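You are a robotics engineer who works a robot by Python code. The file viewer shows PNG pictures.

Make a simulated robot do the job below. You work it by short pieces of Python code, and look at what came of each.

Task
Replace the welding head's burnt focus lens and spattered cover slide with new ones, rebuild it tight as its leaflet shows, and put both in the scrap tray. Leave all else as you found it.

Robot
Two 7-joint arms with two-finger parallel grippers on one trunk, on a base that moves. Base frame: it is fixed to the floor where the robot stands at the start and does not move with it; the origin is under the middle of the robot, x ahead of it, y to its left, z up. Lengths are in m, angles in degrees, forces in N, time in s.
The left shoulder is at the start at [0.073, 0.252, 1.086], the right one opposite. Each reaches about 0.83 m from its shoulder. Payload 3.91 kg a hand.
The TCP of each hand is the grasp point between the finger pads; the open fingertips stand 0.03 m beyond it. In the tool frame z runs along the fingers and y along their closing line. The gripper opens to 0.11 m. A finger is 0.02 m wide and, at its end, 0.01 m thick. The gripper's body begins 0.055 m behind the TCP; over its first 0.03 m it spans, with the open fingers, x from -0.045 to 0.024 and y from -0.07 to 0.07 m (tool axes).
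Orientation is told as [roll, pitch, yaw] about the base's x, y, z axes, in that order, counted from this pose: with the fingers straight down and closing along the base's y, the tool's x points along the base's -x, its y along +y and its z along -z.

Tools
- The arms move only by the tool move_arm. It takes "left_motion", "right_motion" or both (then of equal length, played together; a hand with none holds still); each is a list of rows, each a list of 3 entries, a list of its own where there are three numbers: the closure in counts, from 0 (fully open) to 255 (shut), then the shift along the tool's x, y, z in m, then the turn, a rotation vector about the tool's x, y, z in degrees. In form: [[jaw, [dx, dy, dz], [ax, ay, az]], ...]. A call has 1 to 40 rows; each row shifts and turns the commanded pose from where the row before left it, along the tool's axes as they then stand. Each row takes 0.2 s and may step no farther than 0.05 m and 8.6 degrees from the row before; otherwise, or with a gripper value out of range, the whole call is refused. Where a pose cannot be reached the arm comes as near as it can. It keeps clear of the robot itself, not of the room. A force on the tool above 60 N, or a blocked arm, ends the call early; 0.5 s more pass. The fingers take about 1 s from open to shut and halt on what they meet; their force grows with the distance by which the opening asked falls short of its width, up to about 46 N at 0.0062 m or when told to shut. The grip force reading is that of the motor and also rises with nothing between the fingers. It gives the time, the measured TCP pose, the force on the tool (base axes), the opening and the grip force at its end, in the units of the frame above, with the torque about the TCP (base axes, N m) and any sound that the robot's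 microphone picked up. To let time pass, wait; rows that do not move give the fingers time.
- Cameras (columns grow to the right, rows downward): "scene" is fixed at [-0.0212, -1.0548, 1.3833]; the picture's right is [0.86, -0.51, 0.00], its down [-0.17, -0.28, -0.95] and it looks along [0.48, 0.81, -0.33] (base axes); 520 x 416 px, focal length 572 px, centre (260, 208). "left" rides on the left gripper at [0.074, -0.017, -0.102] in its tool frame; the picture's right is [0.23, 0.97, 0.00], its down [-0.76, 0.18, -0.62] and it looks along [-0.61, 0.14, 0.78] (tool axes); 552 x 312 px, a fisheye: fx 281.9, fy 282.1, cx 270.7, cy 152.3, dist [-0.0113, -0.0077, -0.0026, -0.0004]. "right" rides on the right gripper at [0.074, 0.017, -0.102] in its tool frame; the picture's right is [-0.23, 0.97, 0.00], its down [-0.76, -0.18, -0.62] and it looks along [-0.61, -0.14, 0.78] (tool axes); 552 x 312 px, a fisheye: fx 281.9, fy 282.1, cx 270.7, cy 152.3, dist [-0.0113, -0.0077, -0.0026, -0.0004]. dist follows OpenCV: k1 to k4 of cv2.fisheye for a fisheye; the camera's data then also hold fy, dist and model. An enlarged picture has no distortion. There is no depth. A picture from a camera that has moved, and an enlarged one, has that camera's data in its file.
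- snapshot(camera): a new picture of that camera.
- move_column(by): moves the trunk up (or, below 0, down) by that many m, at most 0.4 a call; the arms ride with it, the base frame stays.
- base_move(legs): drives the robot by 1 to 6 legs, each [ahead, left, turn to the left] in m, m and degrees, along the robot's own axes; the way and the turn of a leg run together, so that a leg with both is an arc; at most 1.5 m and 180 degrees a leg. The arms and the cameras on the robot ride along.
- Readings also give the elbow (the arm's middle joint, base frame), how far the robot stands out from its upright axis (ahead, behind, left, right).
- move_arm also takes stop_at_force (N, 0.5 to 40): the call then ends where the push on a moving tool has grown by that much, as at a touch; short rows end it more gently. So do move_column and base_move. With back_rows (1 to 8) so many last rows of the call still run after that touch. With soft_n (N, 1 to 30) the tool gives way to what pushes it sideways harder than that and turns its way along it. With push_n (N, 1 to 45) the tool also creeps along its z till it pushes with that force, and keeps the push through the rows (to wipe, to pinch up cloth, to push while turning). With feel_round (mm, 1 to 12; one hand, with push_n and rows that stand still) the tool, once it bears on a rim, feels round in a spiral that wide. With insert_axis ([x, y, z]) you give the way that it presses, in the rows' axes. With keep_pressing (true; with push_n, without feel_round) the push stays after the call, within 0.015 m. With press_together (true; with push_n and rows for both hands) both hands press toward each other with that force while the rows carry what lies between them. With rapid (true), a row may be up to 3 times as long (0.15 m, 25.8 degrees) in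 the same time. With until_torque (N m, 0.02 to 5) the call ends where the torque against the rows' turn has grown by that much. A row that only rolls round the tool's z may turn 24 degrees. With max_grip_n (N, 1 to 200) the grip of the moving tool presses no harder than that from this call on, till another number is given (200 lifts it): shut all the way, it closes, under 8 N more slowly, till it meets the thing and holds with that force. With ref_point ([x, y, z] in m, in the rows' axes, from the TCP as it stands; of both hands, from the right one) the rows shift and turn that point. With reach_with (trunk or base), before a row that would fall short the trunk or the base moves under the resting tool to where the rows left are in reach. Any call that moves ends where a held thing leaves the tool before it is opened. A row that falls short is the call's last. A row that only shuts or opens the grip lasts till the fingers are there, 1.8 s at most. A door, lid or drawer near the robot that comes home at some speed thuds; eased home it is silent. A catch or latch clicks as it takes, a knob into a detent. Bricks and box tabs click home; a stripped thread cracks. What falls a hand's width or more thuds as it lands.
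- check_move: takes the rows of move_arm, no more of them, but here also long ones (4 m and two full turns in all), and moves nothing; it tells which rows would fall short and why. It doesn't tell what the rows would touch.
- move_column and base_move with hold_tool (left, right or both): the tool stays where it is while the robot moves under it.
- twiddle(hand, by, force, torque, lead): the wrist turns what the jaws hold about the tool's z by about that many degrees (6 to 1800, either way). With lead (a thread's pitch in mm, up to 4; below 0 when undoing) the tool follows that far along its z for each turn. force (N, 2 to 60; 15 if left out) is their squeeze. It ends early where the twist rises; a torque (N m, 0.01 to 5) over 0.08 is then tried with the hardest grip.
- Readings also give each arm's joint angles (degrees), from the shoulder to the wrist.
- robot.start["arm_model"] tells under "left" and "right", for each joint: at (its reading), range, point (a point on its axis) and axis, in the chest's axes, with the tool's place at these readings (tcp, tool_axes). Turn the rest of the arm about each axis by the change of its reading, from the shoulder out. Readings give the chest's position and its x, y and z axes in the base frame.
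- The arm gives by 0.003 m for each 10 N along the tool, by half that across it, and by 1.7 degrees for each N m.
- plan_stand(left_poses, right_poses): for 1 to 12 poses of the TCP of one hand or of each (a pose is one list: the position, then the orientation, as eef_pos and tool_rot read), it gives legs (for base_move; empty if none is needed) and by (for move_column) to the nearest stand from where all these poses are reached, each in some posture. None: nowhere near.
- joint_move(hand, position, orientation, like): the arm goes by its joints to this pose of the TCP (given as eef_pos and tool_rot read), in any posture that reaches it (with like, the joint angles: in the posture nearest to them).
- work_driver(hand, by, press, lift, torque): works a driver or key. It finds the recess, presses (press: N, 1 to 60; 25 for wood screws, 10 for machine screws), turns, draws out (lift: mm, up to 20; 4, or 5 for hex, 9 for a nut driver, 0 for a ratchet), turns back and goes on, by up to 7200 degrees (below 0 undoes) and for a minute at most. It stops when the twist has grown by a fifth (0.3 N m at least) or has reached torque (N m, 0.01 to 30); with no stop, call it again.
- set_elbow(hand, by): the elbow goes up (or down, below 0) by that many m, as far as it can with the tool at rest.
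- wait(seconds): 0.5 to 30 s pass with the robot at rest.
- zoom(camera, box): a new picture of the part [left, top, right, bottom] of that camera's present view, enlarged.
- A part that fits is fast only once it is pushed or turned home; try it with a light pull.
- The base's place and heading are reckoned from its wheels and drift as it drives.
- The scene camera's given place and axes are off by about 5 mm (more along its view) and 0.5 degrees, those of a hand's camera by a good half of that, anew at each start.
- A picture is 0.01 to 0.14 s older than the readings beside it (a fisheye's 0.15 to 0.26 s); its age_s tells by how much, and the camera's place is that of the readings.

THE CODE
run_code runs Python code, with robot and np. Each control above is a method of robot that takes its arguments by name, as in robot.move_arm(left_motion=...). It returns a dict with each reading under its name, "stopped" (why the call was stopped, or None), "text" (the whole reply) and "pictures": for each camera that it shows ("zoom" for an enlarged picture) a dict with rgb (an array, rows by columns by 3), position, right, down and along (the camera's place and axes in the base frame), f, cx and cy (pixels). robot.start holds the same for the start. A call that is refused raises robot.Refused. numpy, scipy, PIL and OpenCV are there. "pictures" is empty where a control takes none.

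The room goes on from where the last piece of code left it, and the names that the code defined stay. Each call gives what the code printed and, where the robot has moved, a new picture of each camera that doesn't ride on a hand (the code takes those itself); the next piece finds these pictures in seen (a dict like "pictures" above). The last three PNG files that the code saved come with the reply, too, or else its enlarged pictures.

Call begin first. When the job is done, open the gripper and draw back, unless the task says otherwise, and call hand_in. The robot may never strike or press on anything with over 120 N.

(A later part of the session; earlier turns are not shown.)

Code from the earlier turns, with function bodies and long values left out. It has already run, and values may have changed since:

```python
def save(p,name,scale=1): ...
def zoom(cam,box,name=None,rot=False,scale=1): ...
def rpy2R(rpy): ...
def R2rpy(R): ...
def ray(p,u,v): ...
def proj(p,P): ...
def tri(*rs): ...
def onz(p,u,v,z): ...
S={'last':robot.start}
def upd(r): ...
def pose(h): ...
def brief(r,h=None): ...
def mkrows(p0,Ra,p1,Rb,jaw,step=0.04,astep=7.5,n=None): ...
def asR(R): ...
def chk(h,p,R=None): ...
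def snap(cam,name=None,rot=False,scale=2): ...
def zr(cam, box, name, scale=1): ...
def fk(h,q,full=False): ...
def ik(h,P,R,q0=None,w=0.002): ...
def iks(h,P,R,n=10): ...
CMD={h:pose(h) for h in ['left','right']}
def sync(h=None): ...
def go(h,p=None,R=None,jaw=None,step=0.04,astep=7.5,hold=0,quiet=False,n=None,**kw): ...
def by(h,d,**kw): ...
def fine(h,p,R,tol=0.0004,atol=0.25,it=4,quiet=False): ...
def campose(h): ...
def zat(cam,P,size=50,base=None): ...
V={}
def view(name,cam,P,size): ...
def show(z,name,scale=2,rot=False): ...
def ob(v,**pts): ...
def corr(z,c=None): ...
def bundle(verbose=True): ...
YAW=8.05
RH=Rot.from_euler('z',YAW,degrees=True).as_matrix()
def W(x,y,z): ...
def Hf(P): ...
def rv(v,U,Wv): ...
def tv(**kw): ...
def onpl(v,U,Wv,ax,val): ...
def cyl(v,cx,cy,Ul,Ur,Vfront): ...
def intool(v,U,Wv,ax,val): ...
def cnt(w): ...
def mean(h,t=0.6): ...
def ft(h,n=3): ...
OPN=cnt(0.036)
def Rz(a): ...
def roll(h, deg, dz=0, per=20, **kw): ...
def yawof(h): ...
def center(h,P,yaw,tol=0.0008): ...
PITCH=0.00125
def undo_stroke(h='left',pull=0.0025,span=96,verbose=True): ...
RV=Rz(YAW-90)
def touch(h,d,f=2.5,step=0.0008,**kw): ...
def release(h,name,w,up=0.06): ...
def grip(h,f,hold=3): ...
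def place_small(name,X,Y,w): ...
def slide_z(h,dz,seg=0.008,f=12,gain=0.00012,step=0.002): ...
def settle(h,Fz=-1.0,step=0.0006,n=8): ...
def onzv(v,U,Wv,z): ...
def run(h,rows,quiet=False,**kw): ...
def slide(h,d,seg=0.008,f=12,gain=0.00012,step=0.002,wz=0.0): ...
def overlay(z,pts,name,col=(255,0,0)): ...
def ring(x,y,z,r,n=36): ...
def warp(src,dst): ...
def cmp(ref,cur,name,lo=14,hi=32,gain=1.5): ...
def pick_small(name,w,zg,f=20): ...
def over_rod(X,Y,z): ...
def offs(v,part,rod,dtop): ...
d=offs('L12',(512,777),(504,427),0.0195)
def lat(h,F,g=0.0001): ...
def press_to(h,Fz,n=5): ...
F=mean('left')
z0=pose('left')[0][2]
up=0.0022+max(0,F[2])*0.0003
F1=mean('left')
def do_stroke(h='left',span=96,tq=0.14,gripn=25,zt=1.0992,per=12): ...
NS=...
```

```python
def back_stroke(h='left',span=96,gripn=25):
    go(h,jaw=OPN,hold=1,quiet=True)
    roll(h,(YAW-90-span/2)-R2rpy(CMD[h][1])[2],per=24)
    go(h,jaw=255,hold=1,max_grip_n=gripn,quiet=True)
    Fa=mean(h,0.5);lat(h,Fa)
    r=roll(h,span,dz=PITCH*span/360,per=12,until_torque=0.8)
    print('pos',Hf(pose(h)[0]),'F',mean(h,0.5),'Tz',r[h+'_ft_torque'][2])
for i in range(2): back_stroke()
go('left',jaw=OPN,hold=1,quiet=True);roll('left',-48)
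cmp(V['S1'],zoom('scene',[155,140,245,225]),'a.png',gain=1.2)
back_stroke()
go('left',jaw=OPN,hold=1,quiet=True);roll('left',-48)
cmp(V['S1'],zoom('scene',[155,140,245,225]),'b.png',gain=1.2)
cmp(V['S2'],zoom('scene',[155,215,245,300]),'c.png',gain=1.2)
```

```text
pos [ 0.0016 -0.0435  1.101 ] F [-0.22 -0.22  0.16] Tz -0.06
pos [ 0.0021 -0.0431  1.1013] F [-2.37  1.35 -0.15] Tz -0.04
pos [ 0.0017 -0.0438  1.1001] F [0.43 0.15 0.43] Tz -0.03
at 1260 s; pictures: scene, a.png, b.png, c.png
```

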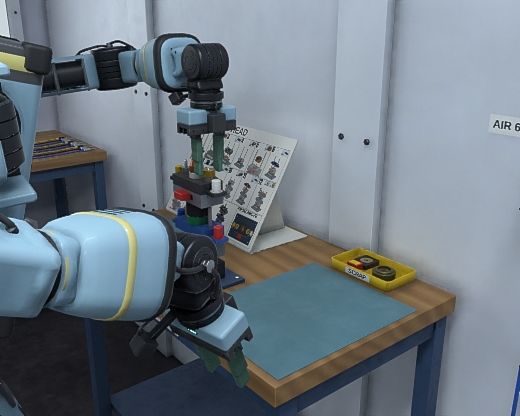

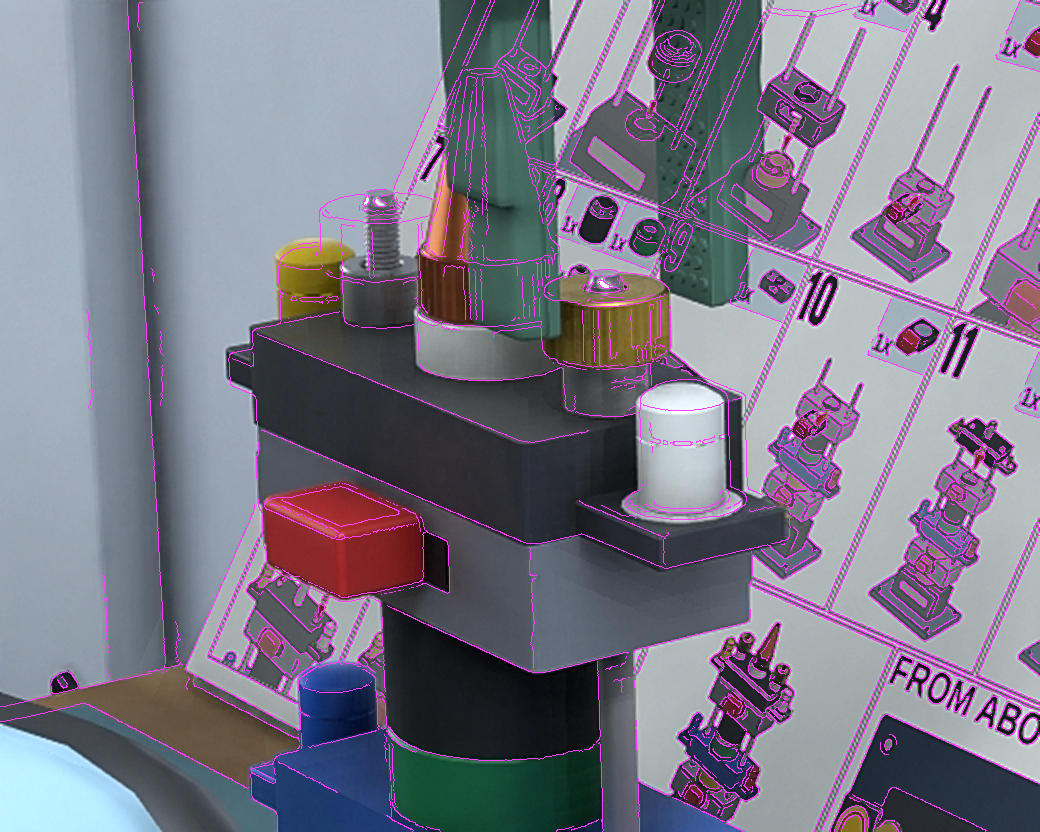

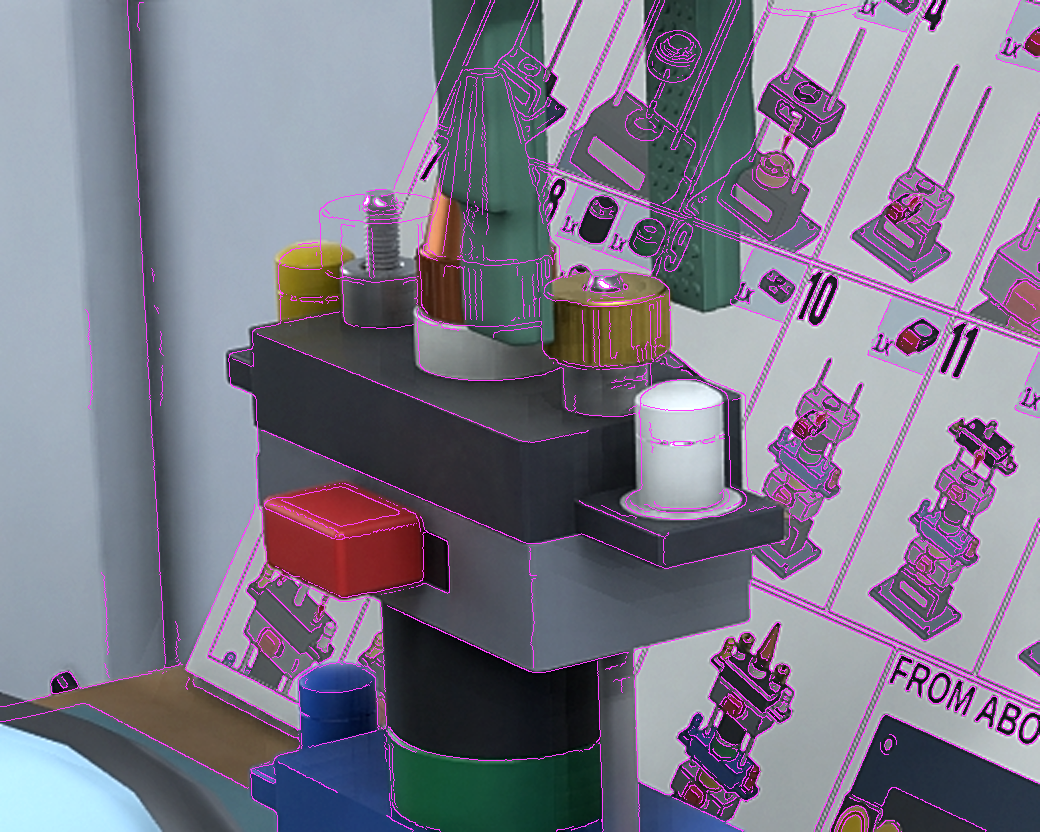

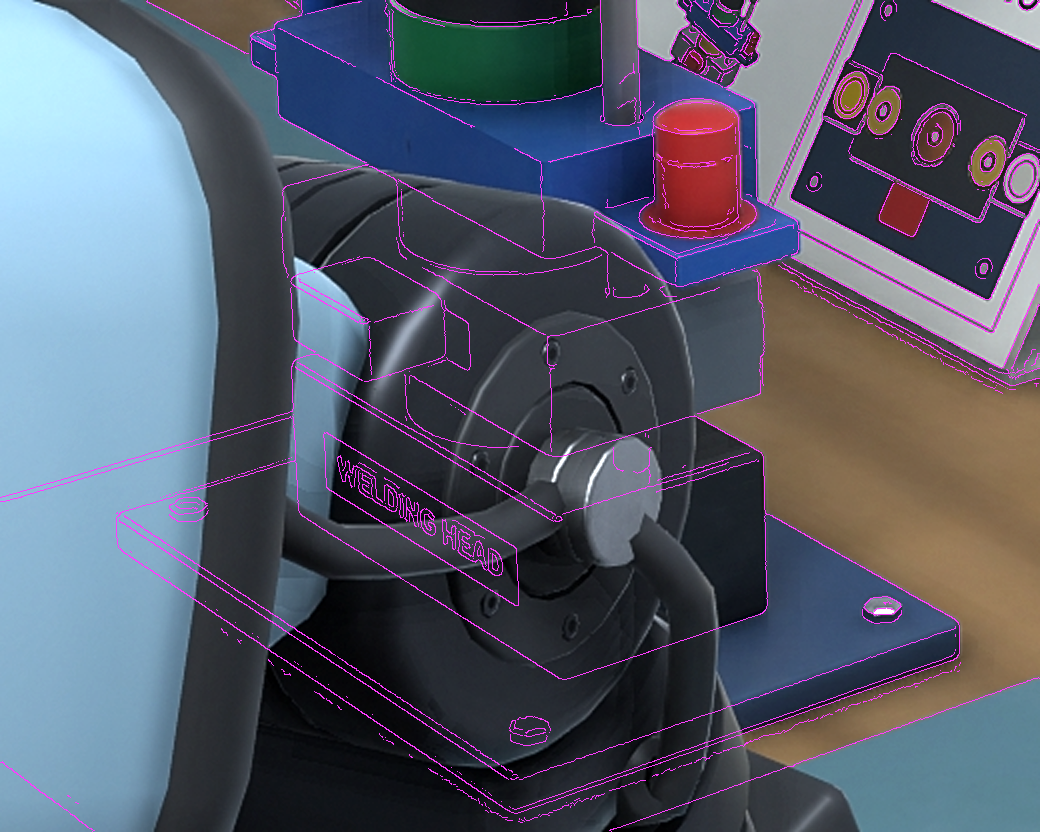

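```python
by('left',[0,0,0.02],step=0.01,quiet=True);go('left',W(0.0015,-0.044,1.17),RV,quiet=True)
pick_small('nutL',0.042,0.8545,f=25)
over_rod(0.0008,0.0442,1.142)
z=view('L13','left',pose('left')[0]-[0,0,0.04],110);show(z,'a.png')
show(zat('scene',W(0,0.02,1.09),70),'b.png')
```

```text
fine 2 err mm [ 0.7 -0.7 -1.9] rot [ -0.1   0.1 -82.4] cmd-meas [0.42 0.7  0.26]
NO touch [-0.061   0.1845  0.8558] F [-0.7, 0.5, -0.1] open 0.0413 [] 
grip open 0.0263 force 21.3 F [-0.5497 -0.3161  0.51  ] T [-0.01, 0.02, 0.01] at [-0.062   0.1845  0.8547] [0.0, -0.1, -82.3]
fine 2 err mm [ 0.2297  0.3061 -0.4   ] rot [  0.   -0.1 -81.8] cmd-meas [-0.8373 -0.1558 -0.72  ]
at 1280 s; pictures: scene, a.png, b.png
```

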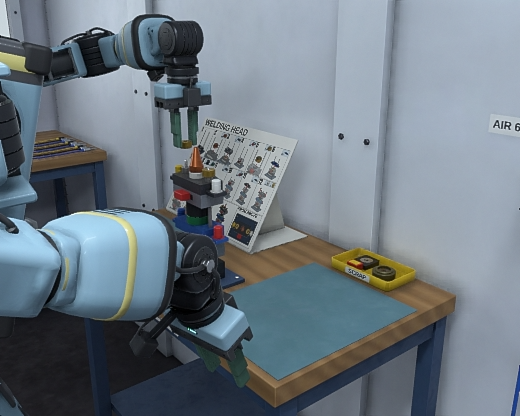

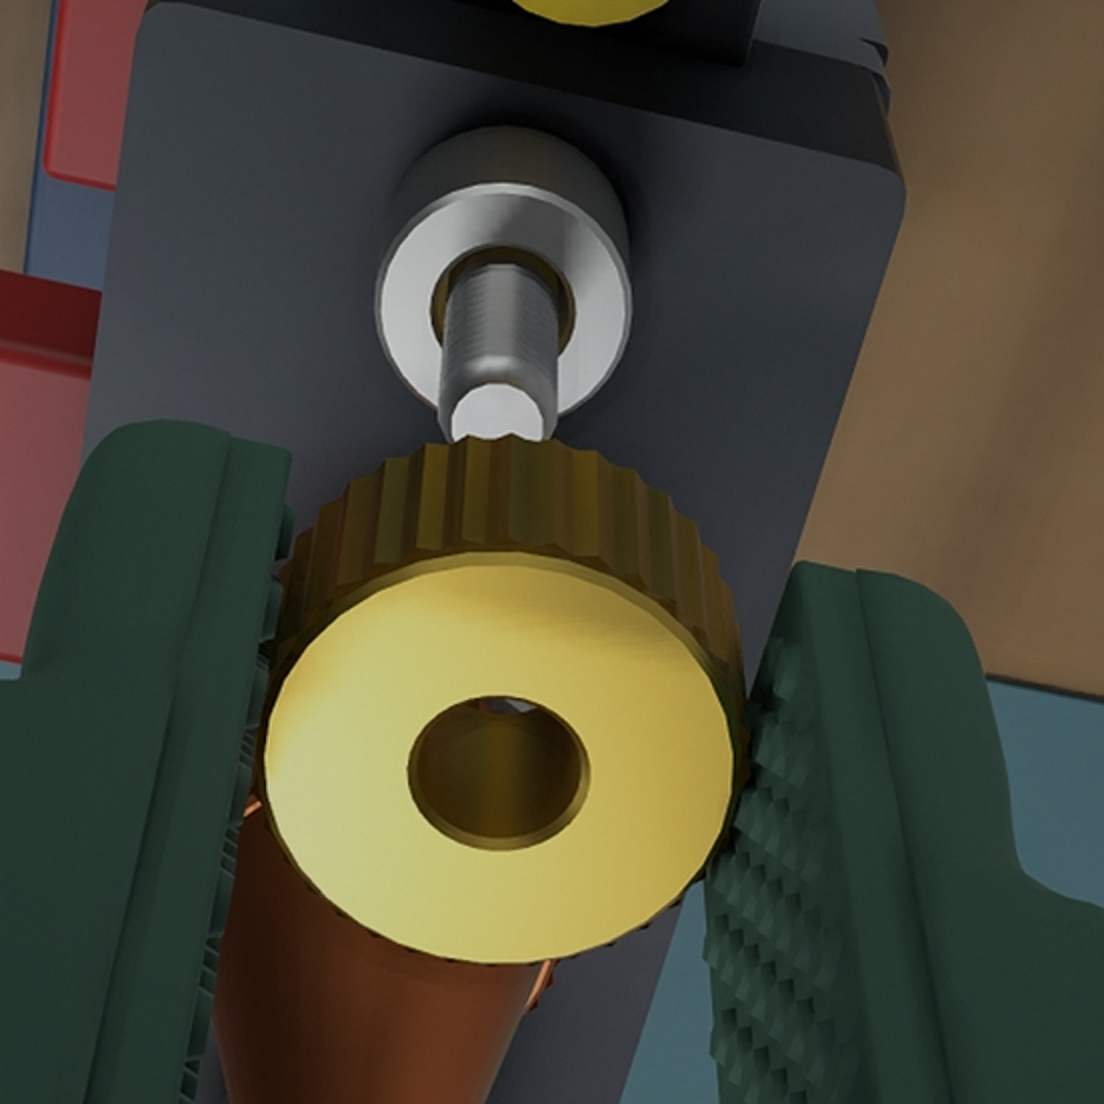

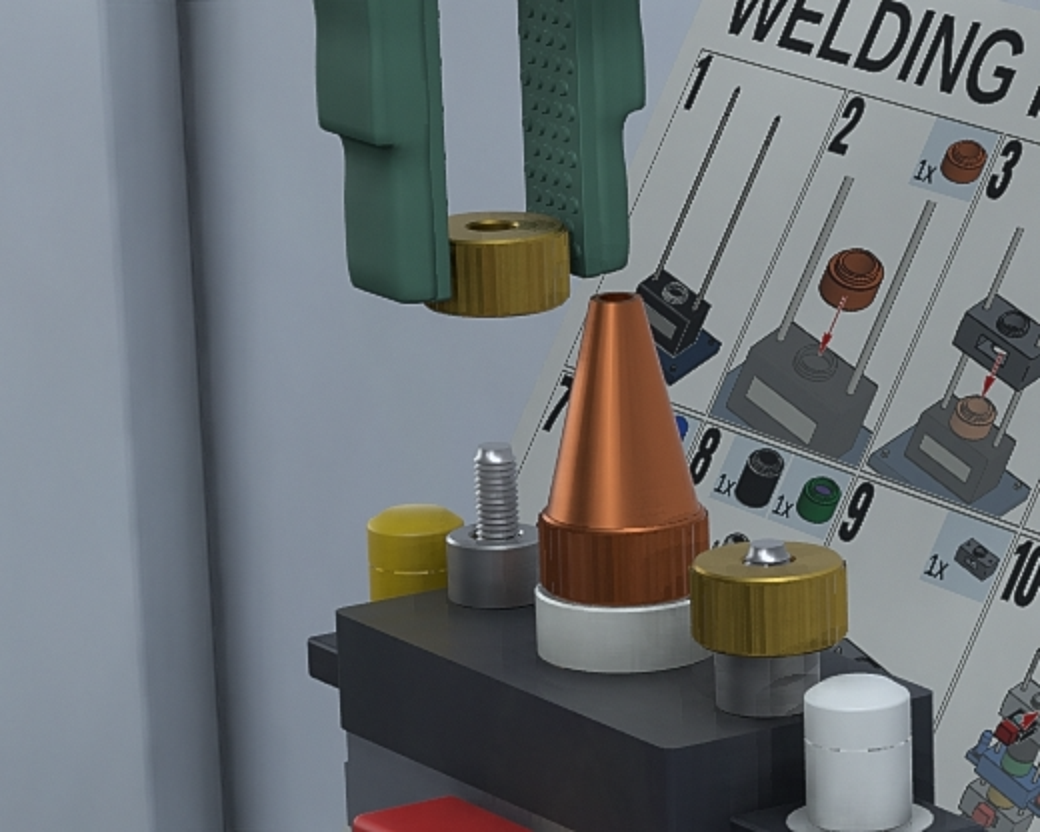

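```python
d=offs('L13',(499,773),(497,425),0.0197)
by('left',RH@(d*0.8)+[0,0,-0.02],step=0.005,hold=1,quiet=True);print(Hf(pose('left')[0]))
st=slide('left',[0,0,-0.024],f=4,seg=0.0035,step=0.0008)
assert pose('left')[0][2]<1.105
lat('left',mean('left'))
roll('left',(YAW-90+48)-R2rpy(CMD['left'][1])[2],per=12)
F=mean('left');print(F,Hf(pose('left')[0]));lat('left',F)
print('press',press_to('left',4))
for i in range(4):
    r=roll('left',-24,dz=-PITCH*24/360,per=8,until_torque=0.3);print(r['left_tool_rot'],r['left_force'],r['left_ft_torque'],Hf(r['left_eef_pos']),r['stopped'])
    if r['stopped']:break
F=mean('left');z0=pose('left')[0][2];up=0.0022+max(0,F[2])*0.0003
by('left',[0,0,up],hold=2,quiet=True);F1=mean('left');print('pull',F,F1,(pose('left')[0][2]-z0)*1000)
by('left',[0,0,-up],hold=1,quiet=True)
show(zat('scene',W(0,0.02,1.09),70),'b.png')
```

```text
part [0.0019 0.043  1.1219] rod [0.0008 0.0437 1.081 ] tcp [0.0011 0.0445 1.1416] move [-1.0747  0.7113]
[-0.0016  0.0434  1.1208]
[-0.0007  0.0453  1.117 ] [0.1, 0.0, -82.3] F [ 0.1 -0.  -0.8] T [-0.04, 0.0, 0.02] 0.0263  
[-0.0012  0.0416  1.1149] [0.1, 0.0, -82.3] F [ 0.3  0.2 -0.2] T [0.03, -0.02, -0.01] 0.0263  
[0.0011 0.0442 1.1144] [0.1, 0.1, -82.3] F [ 0.1  0.3 -0.2] T [0.02, -0.01, 0.02] 0.0263 STOP 
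Traceback (most recent call last):
  File "code96", line 5, in <module>
    assert pose('left')[0][2]<1.105
           ^^^^^^^^^^^^^^^^^^^^^^^^
AssertionError
at 1287 s; pictures: scene
```

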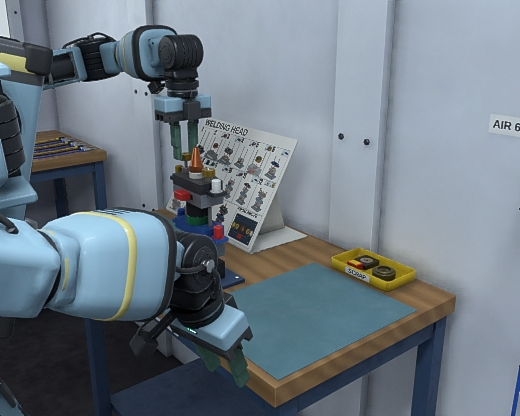

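```python
by('left',RH@[-0.0006,0.0008,0.002],hold=1,quiet=True);print(Hf(pose('left')[0]),mean('left'))
z=view('L14','left',pose('left')[0]-[0,0,0.04],110);cmp(V['L13'],z,'a.png')
show(zat('scene',W(0,0.02,1.09),70),'b.png')
```

```text
[-0.0021  0.0441  1.1167] [ 0.38 -0.05 -0.11]
at 1288 s; pictures: scene, a.png, b.png
```

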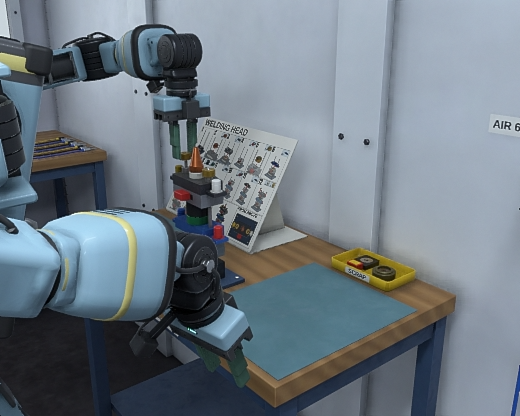

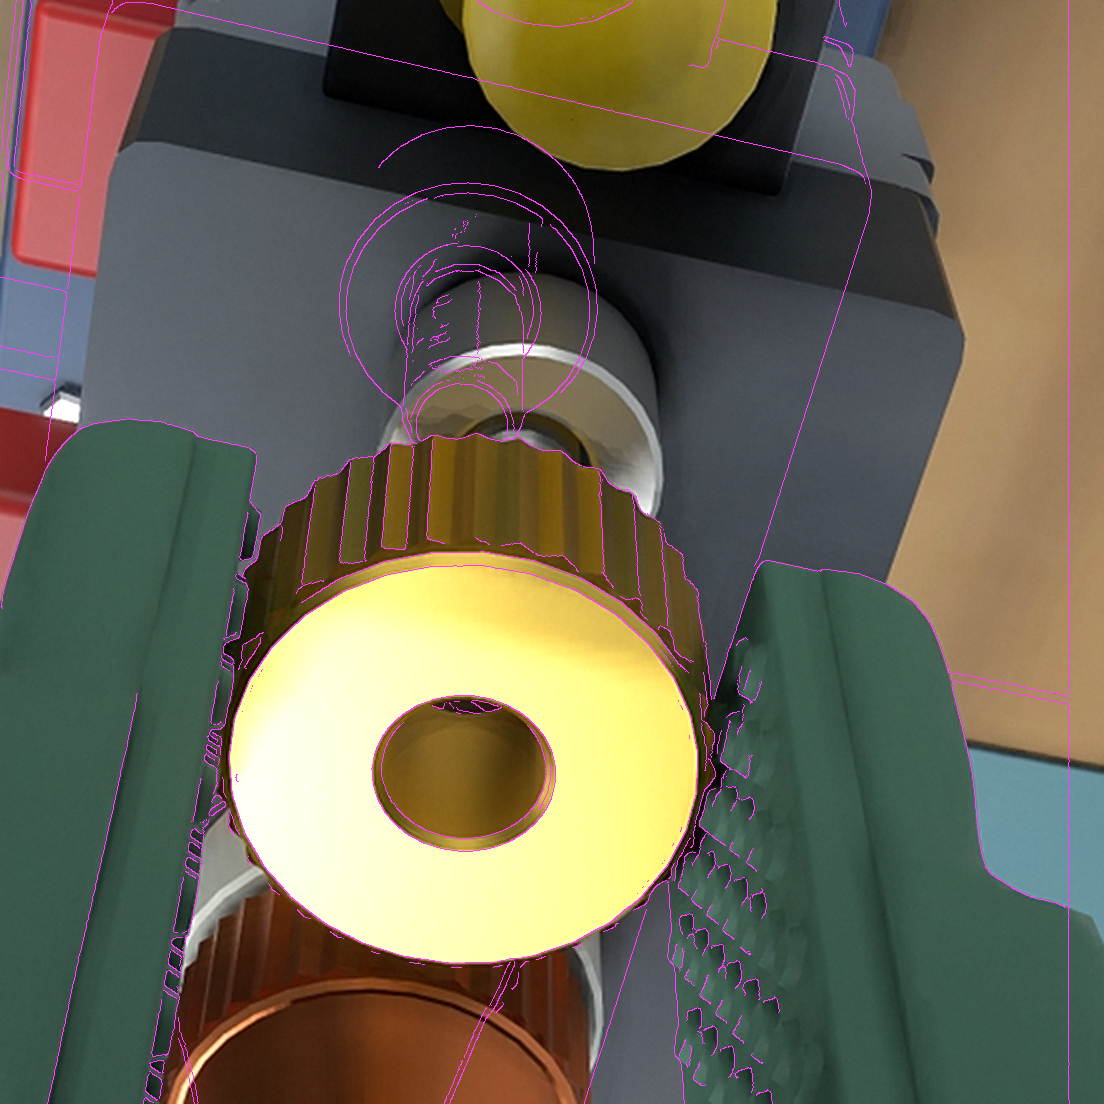

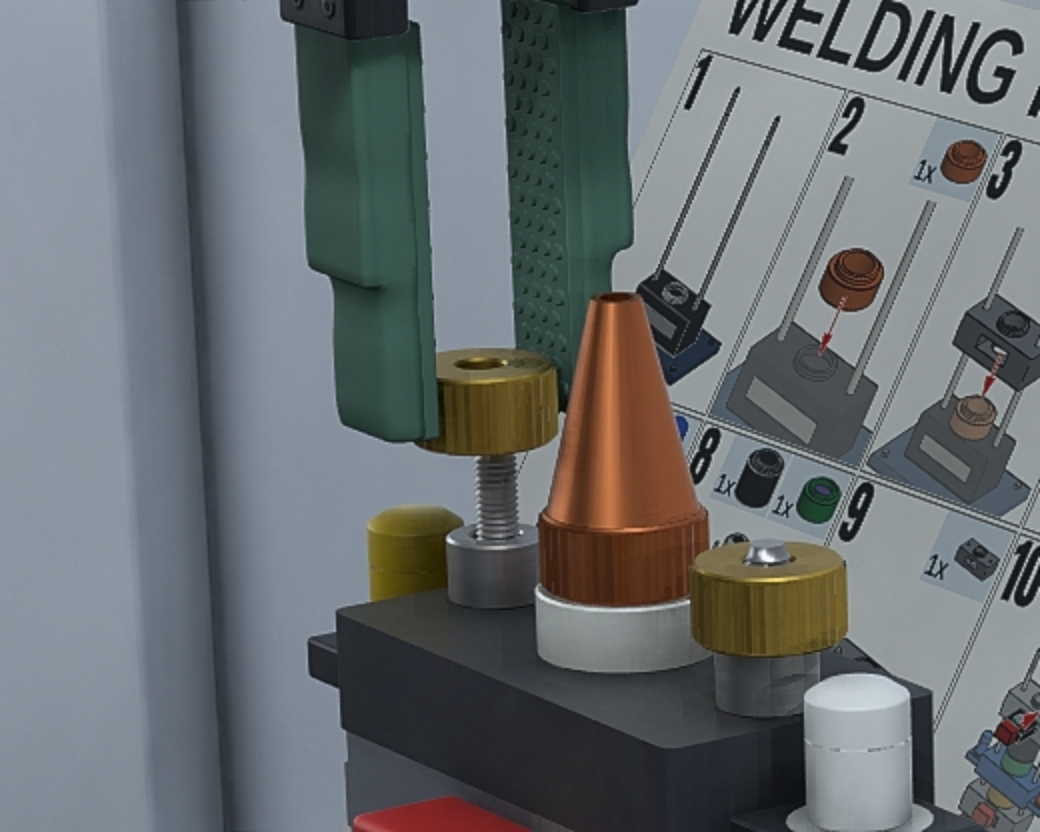

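```python
by('left',RH@[0.0017,0.0007,0],hold=1,quiet=True);print(Hf(pose('left')[0]))
st=slide('left',[0,0,-0.02],f=4,seg=0.004,step=0.0008)
assert pose('left')[0][2]<1.105
lat('left',mean('left'))
roll('left',(YAW-90+48)-R2rpy(CMD['left'][1])[2],per=12)
F=mean('left');print(F,Hf(pose('left')[0]));lat('left',F)
print('press',press_to('left',4))
for i in range(4):
    r=roll('left',-24,dz=-PITCH*24/360,per=8,until_torque=0.3);print(r['left_tool_rot'],r['left_force'],r['left_ft_torque'],Hf(r['left_eef_pos']),r['stopped'])
    if r['stopped']:break
F=mean('left');z0=pose('left')[0][2];up=0.0022+max(0,F[2])*0.0003
by('left',[0,0,up],hold=2,quiet=True);F1=mean('left');print('pull',F,F1,(pose('left')[0][2]-z0)*1000)
by('left',[0,0,-up],hold=1,quiet=True)
show(zat('scene',W(0,0.02,1.09),70),'b.png')
```

```text
[-0.0004  0.0429  1.1147]
[0.0006 0.0465 1.112 ] [0.0, -0.1, -82.4] F [ 0.2 -0.4 -0.6] T [0.02, 0.01, -0.01] 0.0263  
[0.0007 0.045  1.1082] [0.0, -0.1, -82.4] F [-0.3  0.1 -0.6] T [0.02, 0.01, 0.0] 0.0263  
[-0.001   0.0443  1.1052] [0.0, -0.1, -82.4] F [-0.3 -0.2 -0.4] T [0.0, -0.01, 0.01] 0.0263  
[0.0003 0.0457 1.1026] [0.0, -0.1, -82.4] F [0.1 0.2 0.3] T [0.03, -0.01, 0.03] 0.0263 STOP 
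[-0.9  -2.5  -0.23] [-0.0002  0.0434  1.1024]
press [-0.5  -0.06  4.64]
[0.3, -0.1, -57.8] [2.5, -2.6, 3.6] [-0.08, 0.02, 0.06] [0.     0.0436 1.1023] None
[0.2, -0.1, -81.8] [2.2, -3.2, 2.1] [0.05, -0.04, 0.05] [0.0012 0.0446 1.101 ] None
[0.3, -0.1, -105.8] [2.6, -0.8, 2.5] [0.02, -0.01, 0.01] [0.0015 0.0445 1.1009] None
[0.3, 0.1, -129.7] [1.7, -3.7, 2.6] [-0.13, 0.08, 0.05] [0.0013 0.0445 1.1012] None
pull [ 3.96 -3.31  3.05] [ 5.38 -3.65 -3.67] 0.0
at 1308 s; pictures: scene, b.png
```

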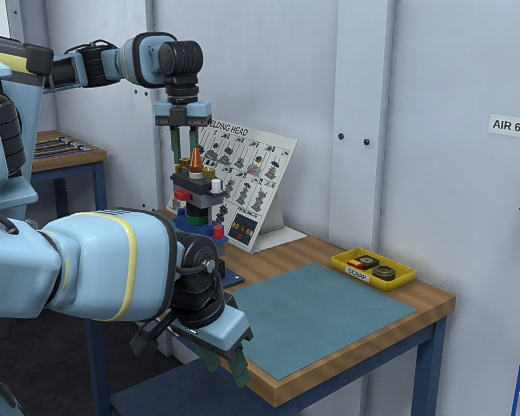

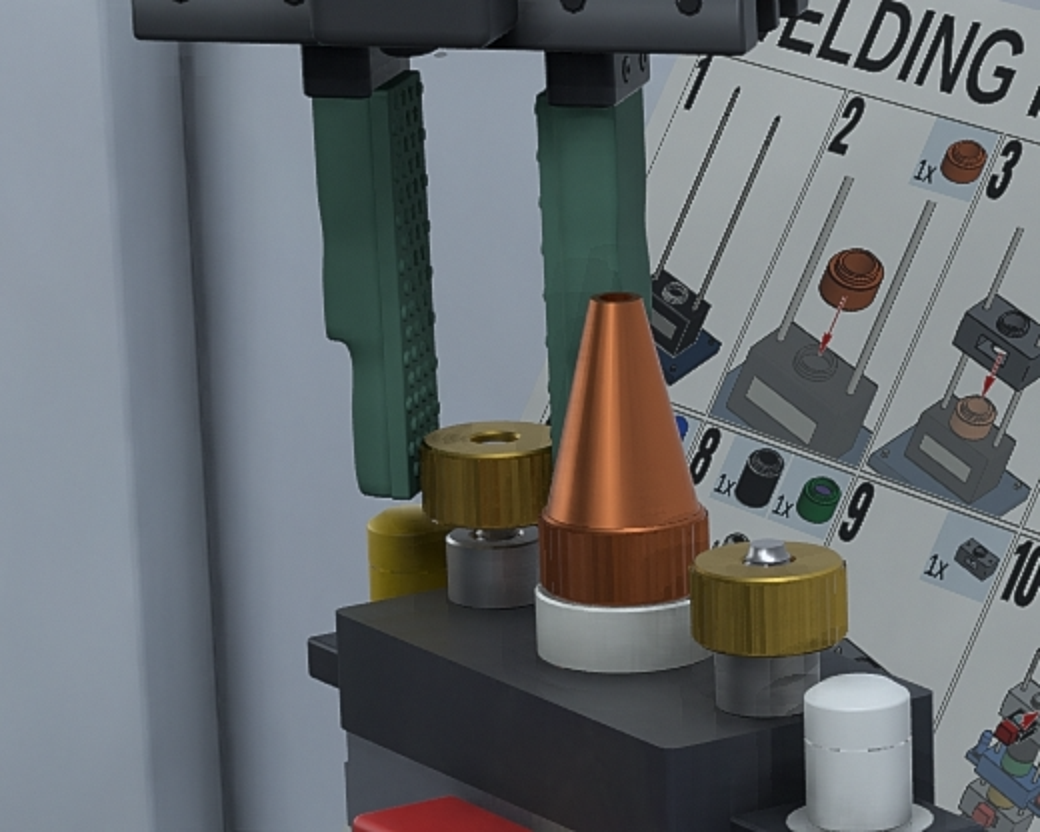

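```python
lat('left',mean('left'))
NS=1
for i in range(13):
    NS+=1
    st=do_stroke(tq=0.2)
    if st: print(st);break
print(NS)
go('left',jaw=OPN,hold=1,quiet=True);roll('left',48)
cmp(V['S1'],zoom('scene',[155,140,245,225]),'b.png',gain=1.2)
```

```text
pos [0.0013 0.0443 1.0993] yaw -130.0 Fa [0.25 0.14 0.09] F [ 2.04 -2.39 -0.49] Tz 0.05 0.05 open 0.0257
pos [0.0005 0.0437 1.101 ] yaw -129.9 Fa [ 0.18 -0.38 -0.03] F [ 2.82 -1.53  2.43] Tz 0.0 -0.03 open 0.0259
pos [0.0002 0.0428 1.0997] yaw -129.8 Fa [0.1  0.33 0.01] F [-1.48 -2.31 -0.01] Tz 0.0 0.01 open 0.0264
pos [0.0009 0.0435 1.1008] yaw -129.7 Fa [0.56 1.2  0.48] F [ 0.33 -0.07 -0.2 ] Tz 0.0 -0.02 open 0.0262
pos [0.0008 0.0433 1.1003] yaw -129.7 Fa [-0.12 -0.03  0.39] F [ 0.39 -0.27 -0.5 ] Tz 0.04 -0.03 open 0.0255
pos [0.0014 0.0448 1.0984] yaw -129.7 Fa [-1.44 -2.57  0.25] F [1.27 2.38 0.13] Tz 0.04 0.0 open 0.0256
pos [0.0011 0.044  1.0989] yaw -129.8 Fa [-0.04  0.23  0.17] F [-0.01 -0.7  -4.05] Tz 0.01 -0.04 open 0.0264
pos [0.0009 0.0432 1.1002] yaw -129.7 Fa [0.41 0.21 0.14] F [ 1.91 -2.92 -0.16] Tz -0.04 0.06 open 0.0264
pos [0.0017 0.0435 1.101 ] yaw -129.8 Fa [-1.46 -2.34 -0.16] F [1.67 2.43 0.06] Tz 0.01 0.03 open 0.0262
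pos [0.0009 0.0435 1.0988] yaw -129.9 Fa [ 0.03 -0.1   0.07] F [0.24 0.16 0.48] Tz 0.04 -0.02 open 0.0255
pos [0.0007 0.0446 1.1014] yaw -130.0 Fa [-0.17 -0.22 -0.17] F [-2.79  1.5   0.09] Tz 0.03 0.01 open 0.0258
pos [0.001  0.0437 1.101 ] yaw -129.9 Fa [ 0.26 -0.06  2.86] F [ 2.99 -1.45  0.02] Tz 0.02 0.01 open 0.0256
pos [0.0001 0.0436 1.0997] yaw -129.8 Fa [-1.21 -2.71  0.42] F [0.29 0.01 2.55] Tz 0.02 0.04 open 0.0263
14
at 1401 s; pictures: scene, b.png
```

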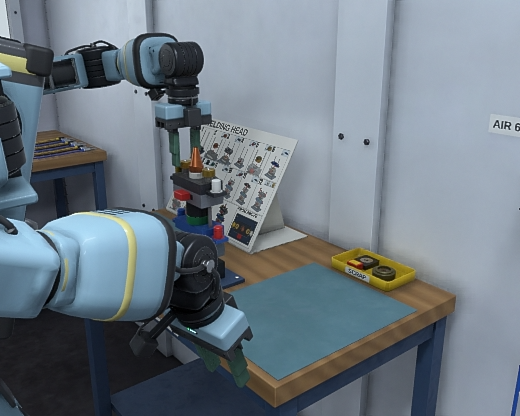

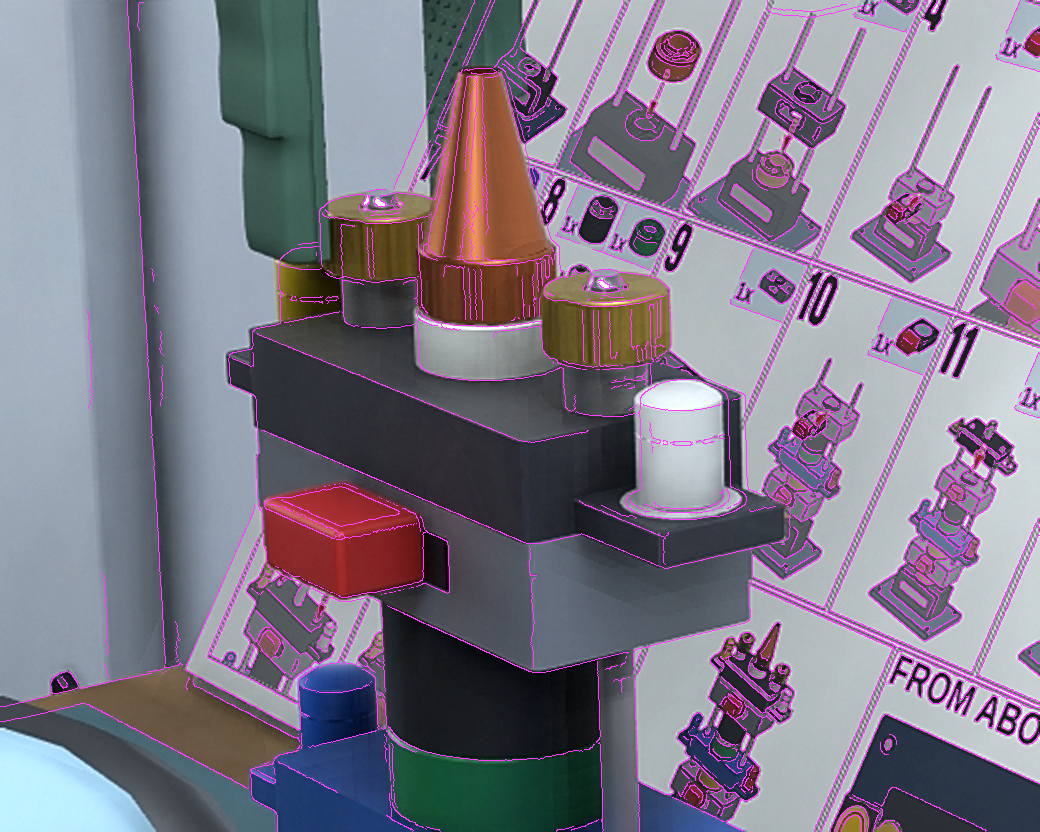

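```python
NP={'L':(0.0009,0.0438),'R':(0.0016,-0.0445)};TOT={'L':1344,'R':1392};CUR=['L']
def to_nut(s):
    h='left';go(h,jaw=OPN,hold=1,quiet=True)
    if CUR[0]!=s:
        roll(h,(YAW-90)-R2rpy(CMD[h][1])[2],per=24)
        by(h,[0,0,0.02],step=0.01,quiet=True);by(h,[0,0,0.05],quiet=True)
        go(h,W(*NP[s],1.17),RV,quiet=True);sync(h)
        go(h,W(*NP[s],1.124),RV,step=0.02,hold=1,quiet=True);fine(h,W(*NP[s],1.12),RV,tol=0.001,atol=0.4,it=3,quiet=True)
        st=touch(h,W(*NP[s],1.0985)-pose(h)[0],f=4,step=0.003); assert st is None
        CUR[0]=s
    e=W(*NP[s],1.0985)-pose(h)[0]
    by(h,0.6*e,quiet=True)
    roll(h,(YAW-90+46)-R2rpy(CMD[h][1])[2],per=24)
def turn_nut(s,deg,lim,stp=6):
    h='left';to_nut(s)
    go(h,jaw=255,hold=2,max_grip_n=200,quiet=True);lat(h,mean(h,0.5));lat(h,mean(h,0.5))
    y0=yawof(h);log=[]
    for i in range(int(round(deg/stp))):
        r=roll(h,-stp,dz=-PITCH*stp/360,per=stp/2,until_torque=0.5)
        T=r[h+'_ft_torque'][2];log.append((round(y0-yawof(h)),T))
        if T>lim or r['stopped']: break
    F,T=ft(h,2)
    TOT[s]+=y0-yawof(h);print(s,'total',round(TOT[s]),log,'static',T,'F',F,'pos',Hf(pose(h)[0]),'open',S['last'][h+'_opening']);return T[2]
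turn_nut('L',90,0.2)
turn_nut('R',54,0.2)
go('left',jaw=OPN,hold=1,quiet=True)
cmp(V['S1'],zoom('scene',[155,140,245,225]),'b.png',gain=1.2)
```

```text
L total 1434 [(6, 0.01), (12, 0.01), (18, 0.01), (24, -0.01), (30, 0.01), (36, 0.08), (42, 0.08), (48, 0.06), (54, 0.06), (60, 0.06), (66, 0.07), (72, 0.07), (78, 0.07), (84, 0.12), (90, 0.08)] static [-0.015  0.     0.045] F [-1.13  -0.565 -3.445] pos [0.0004 0.045  1.0983] open 0.0257
NO touch [ 0.0012 -0.0465  1.1002] F [-0.7, -0.1, -1.1] open 0.0357 [] 
R total 1446 [(6, 0.08), (12, 0.07), (18, 0.12), (24, 0.08), (30, 0.08), (36, 0.09), (42, 0.11), (48, 0.09), (54, 0.14)] static [-0.005 -0.015  0.06 ] F [-3.135  0.895  0.13 ] pos [ 0.0021 -0.0438  1.0989] open 0.0253
at 1437 s; pictures: scene, b.png
```

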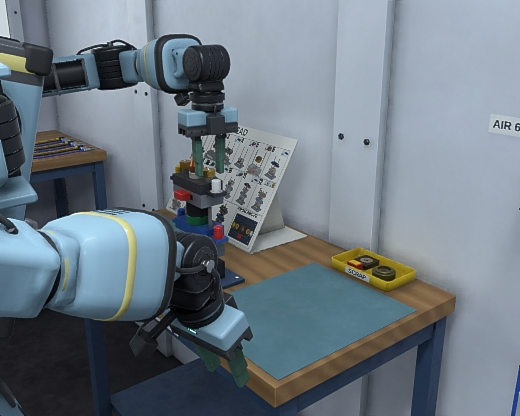

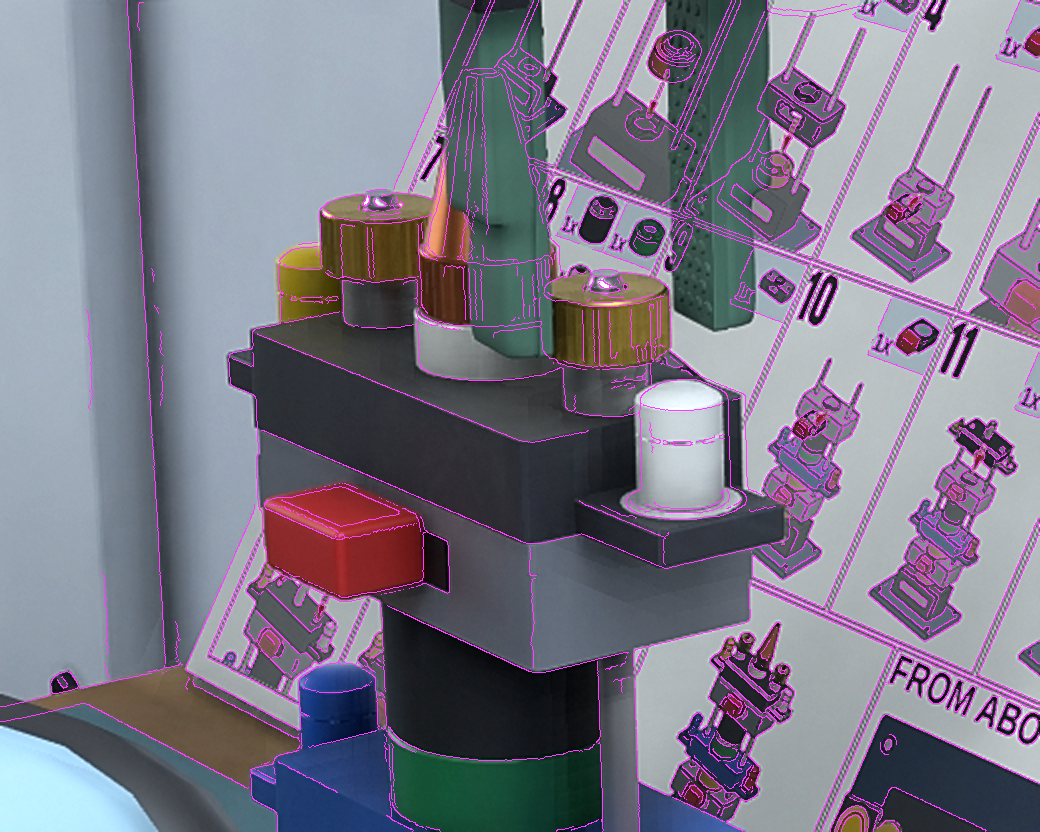

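```python
turn_nut('R',12,0.3,stp=4)
turn_nut('L',28,0.3,stp=4)
turn_nut('R',24,0.35,stp=4)
go('left',jaw=OPN,hold=1,quiet=True)
cmp(V['S1'],zoom('scene',[155,140,245,225]),'b.png',gain=1.2)
```

```text
R total 1458 [(4, 0.14), (8, 0.05), (12, 0.1)] static [ 0.015 -0.03   0.085] F [-0.725  0.335 -0.13 ] pos [ 0.0013 -0.0441  1.0978] open 0.0255
NO touch [0.0009 0.0432 1.0996] F [0.0, -0.1, 0.0] open 0.0357 [] 
L total 1462 [(4, 0.13), (8, 0.11), (12, 0.13), (16, 0.15), (20, 0.1), (24, 0.14), (28, 0.14)] static [-0.01 -0.03  0.06] F [-1.91  1.51  3.32] pos [0.0005 0.0429 1.0993] open 0.0256
NO touch [ 0.0012 -0.0427  1.1002] F [-0.4, 0.2, 0.0] open 0.0358 [] 
R total 1482 [(4, 0.12), (8, 0.16), (12, 0.15), (16, 0.15), (20, 0.14), (24, 0.13)] static [0.02  0.    0.055] F [-0.23   0.28  -0.105] pos [ 0.0007 -0.0439  1.098 ] open 0.0253
at 1484 s; pictures: scene, b.png
```

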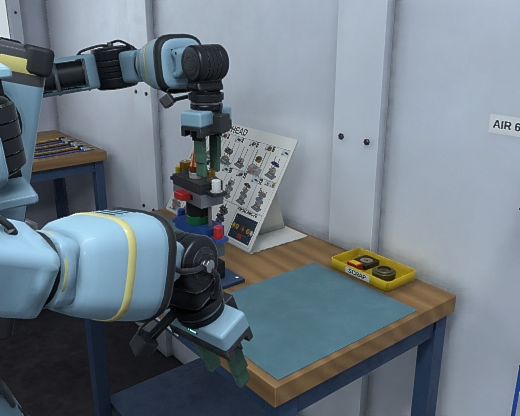

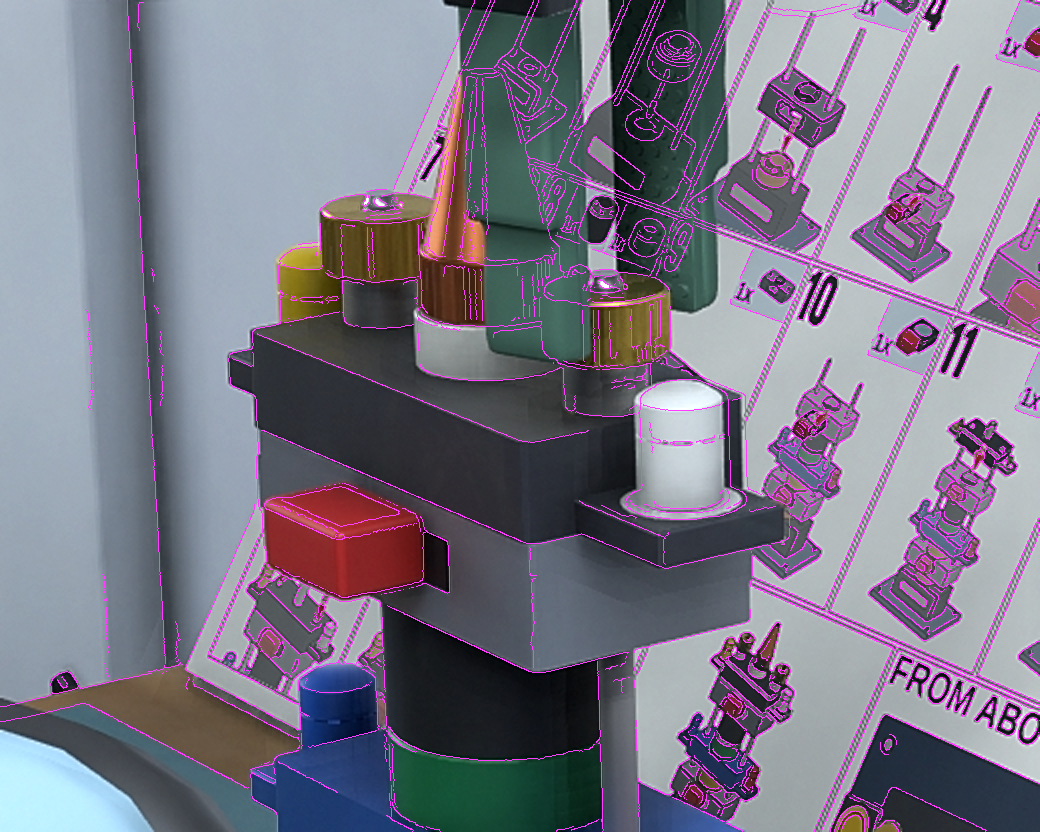

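```python
turn_nut('L',40,0.35,stp=4)
turn_nut('R',24,0.40,stp=4)
go('left',jaw=OPN,hold=1,quiet=True)
cmp(V['S1'],zoom('scene',[155,140,245,225]),'b.png',gain=1.2)
```

```text
NO touch [0.0027 0.046  1.0978] F [-0.4, -0.4, -0.6] open 0.0361 [] 
L total 1502 [(4, 0.16), (8, 0.15), (11, 0.16), (16, 0.17), (19, 0.17), (24, 0.13), (28, 0.18), (32, 0.17), (35, 0.17), (40, 0.19)] static [-0.025  0.025  0.08 ] F [-2.76  1.22 -0.16] pos [0.001  0.0427 1.098 ] open 0.0257
NO touch [ 0.0022 -0.0442  1.097 ] F [-0.6, 0.1, 0.1] open 0.0358 [] 
R total 1506 [(4, 0.07), (8, 0.15), (12, 0.16), (16, 0.16), (20, 0.18), (24, 0.22)] static [-0.005 -0.035  0.065] F [-1.08   0.105 -3.105] pos [ 0.0013 -0.0439  1.0967] open 0.0253
at 1524 s; pictures: scene, b.png
```

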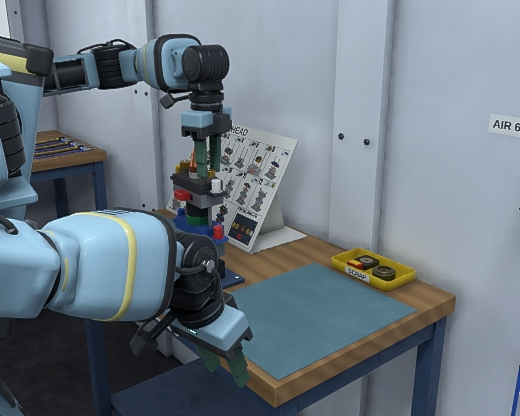

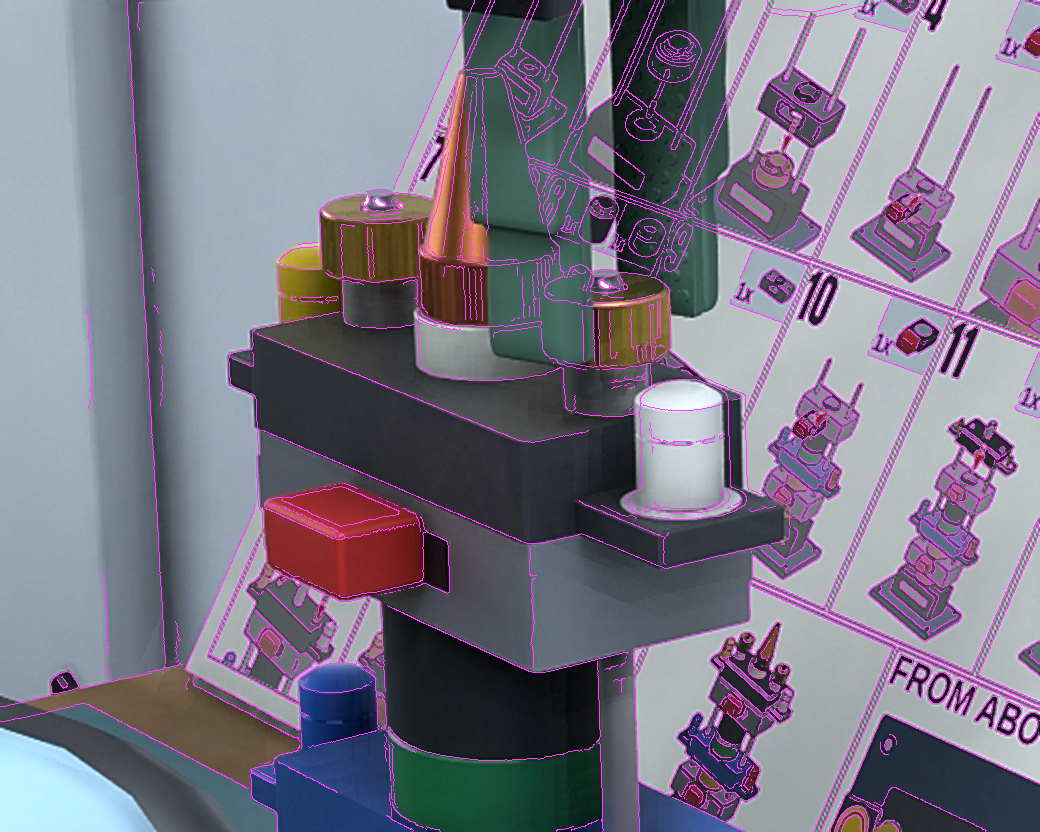

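```python
turn_nut('R',16,0.40,stp=4)
turn_nut('L',32,0.40,stp=4)
turn_nut('R',24,0.45,stp=4)
go('left',jaw=OPN,hold=1,quiet=True)
cmp(V['S1'],zoom('scene',[155,140,245,225]),'b.png',gain=1.2)
```

```text
R total 1521 [(4, 0.17), (7, 0.16), (11, 0.18), (16, 0.13)] static [0.035 0.005 0.085] F [0.26  0.32  3.095] pos [ 0.0019 -0.044   1.0987] open 0.0255
NO touch [0.0012 0.0437 1.0987] F [0.2, -0.4, -0.3] open 0.0358 [] 
L total 1534 [(4, 0.18), (8, 0.18), (12, 0.16), (16, 0.2), (20, 0.19), (23, 0.22), (28, 0.22), (31, 0.21)] static [-0.015 -0.005  0.07 ] F [-0.08 -0.53  0.33] pos [-0.0005  0.0438  1.1001] open 0.0253
NO touch [ 0.0031 -0.044   1.1004] F [0.0, 0.1, 0.0] open 0.0351 [] 
R total 1545 [(4, 0.18), (8, 0.24), (12, 0.18), (16, 0.22), (20, 0.19), (23, 0.24)] static [0.    0.005 0.105] F [1.235 2.445 0.27 ] pos [ 0.0014 -0.0437  1.0983] open 0.0254
at 1571 s; pictures: scene, b.png
```

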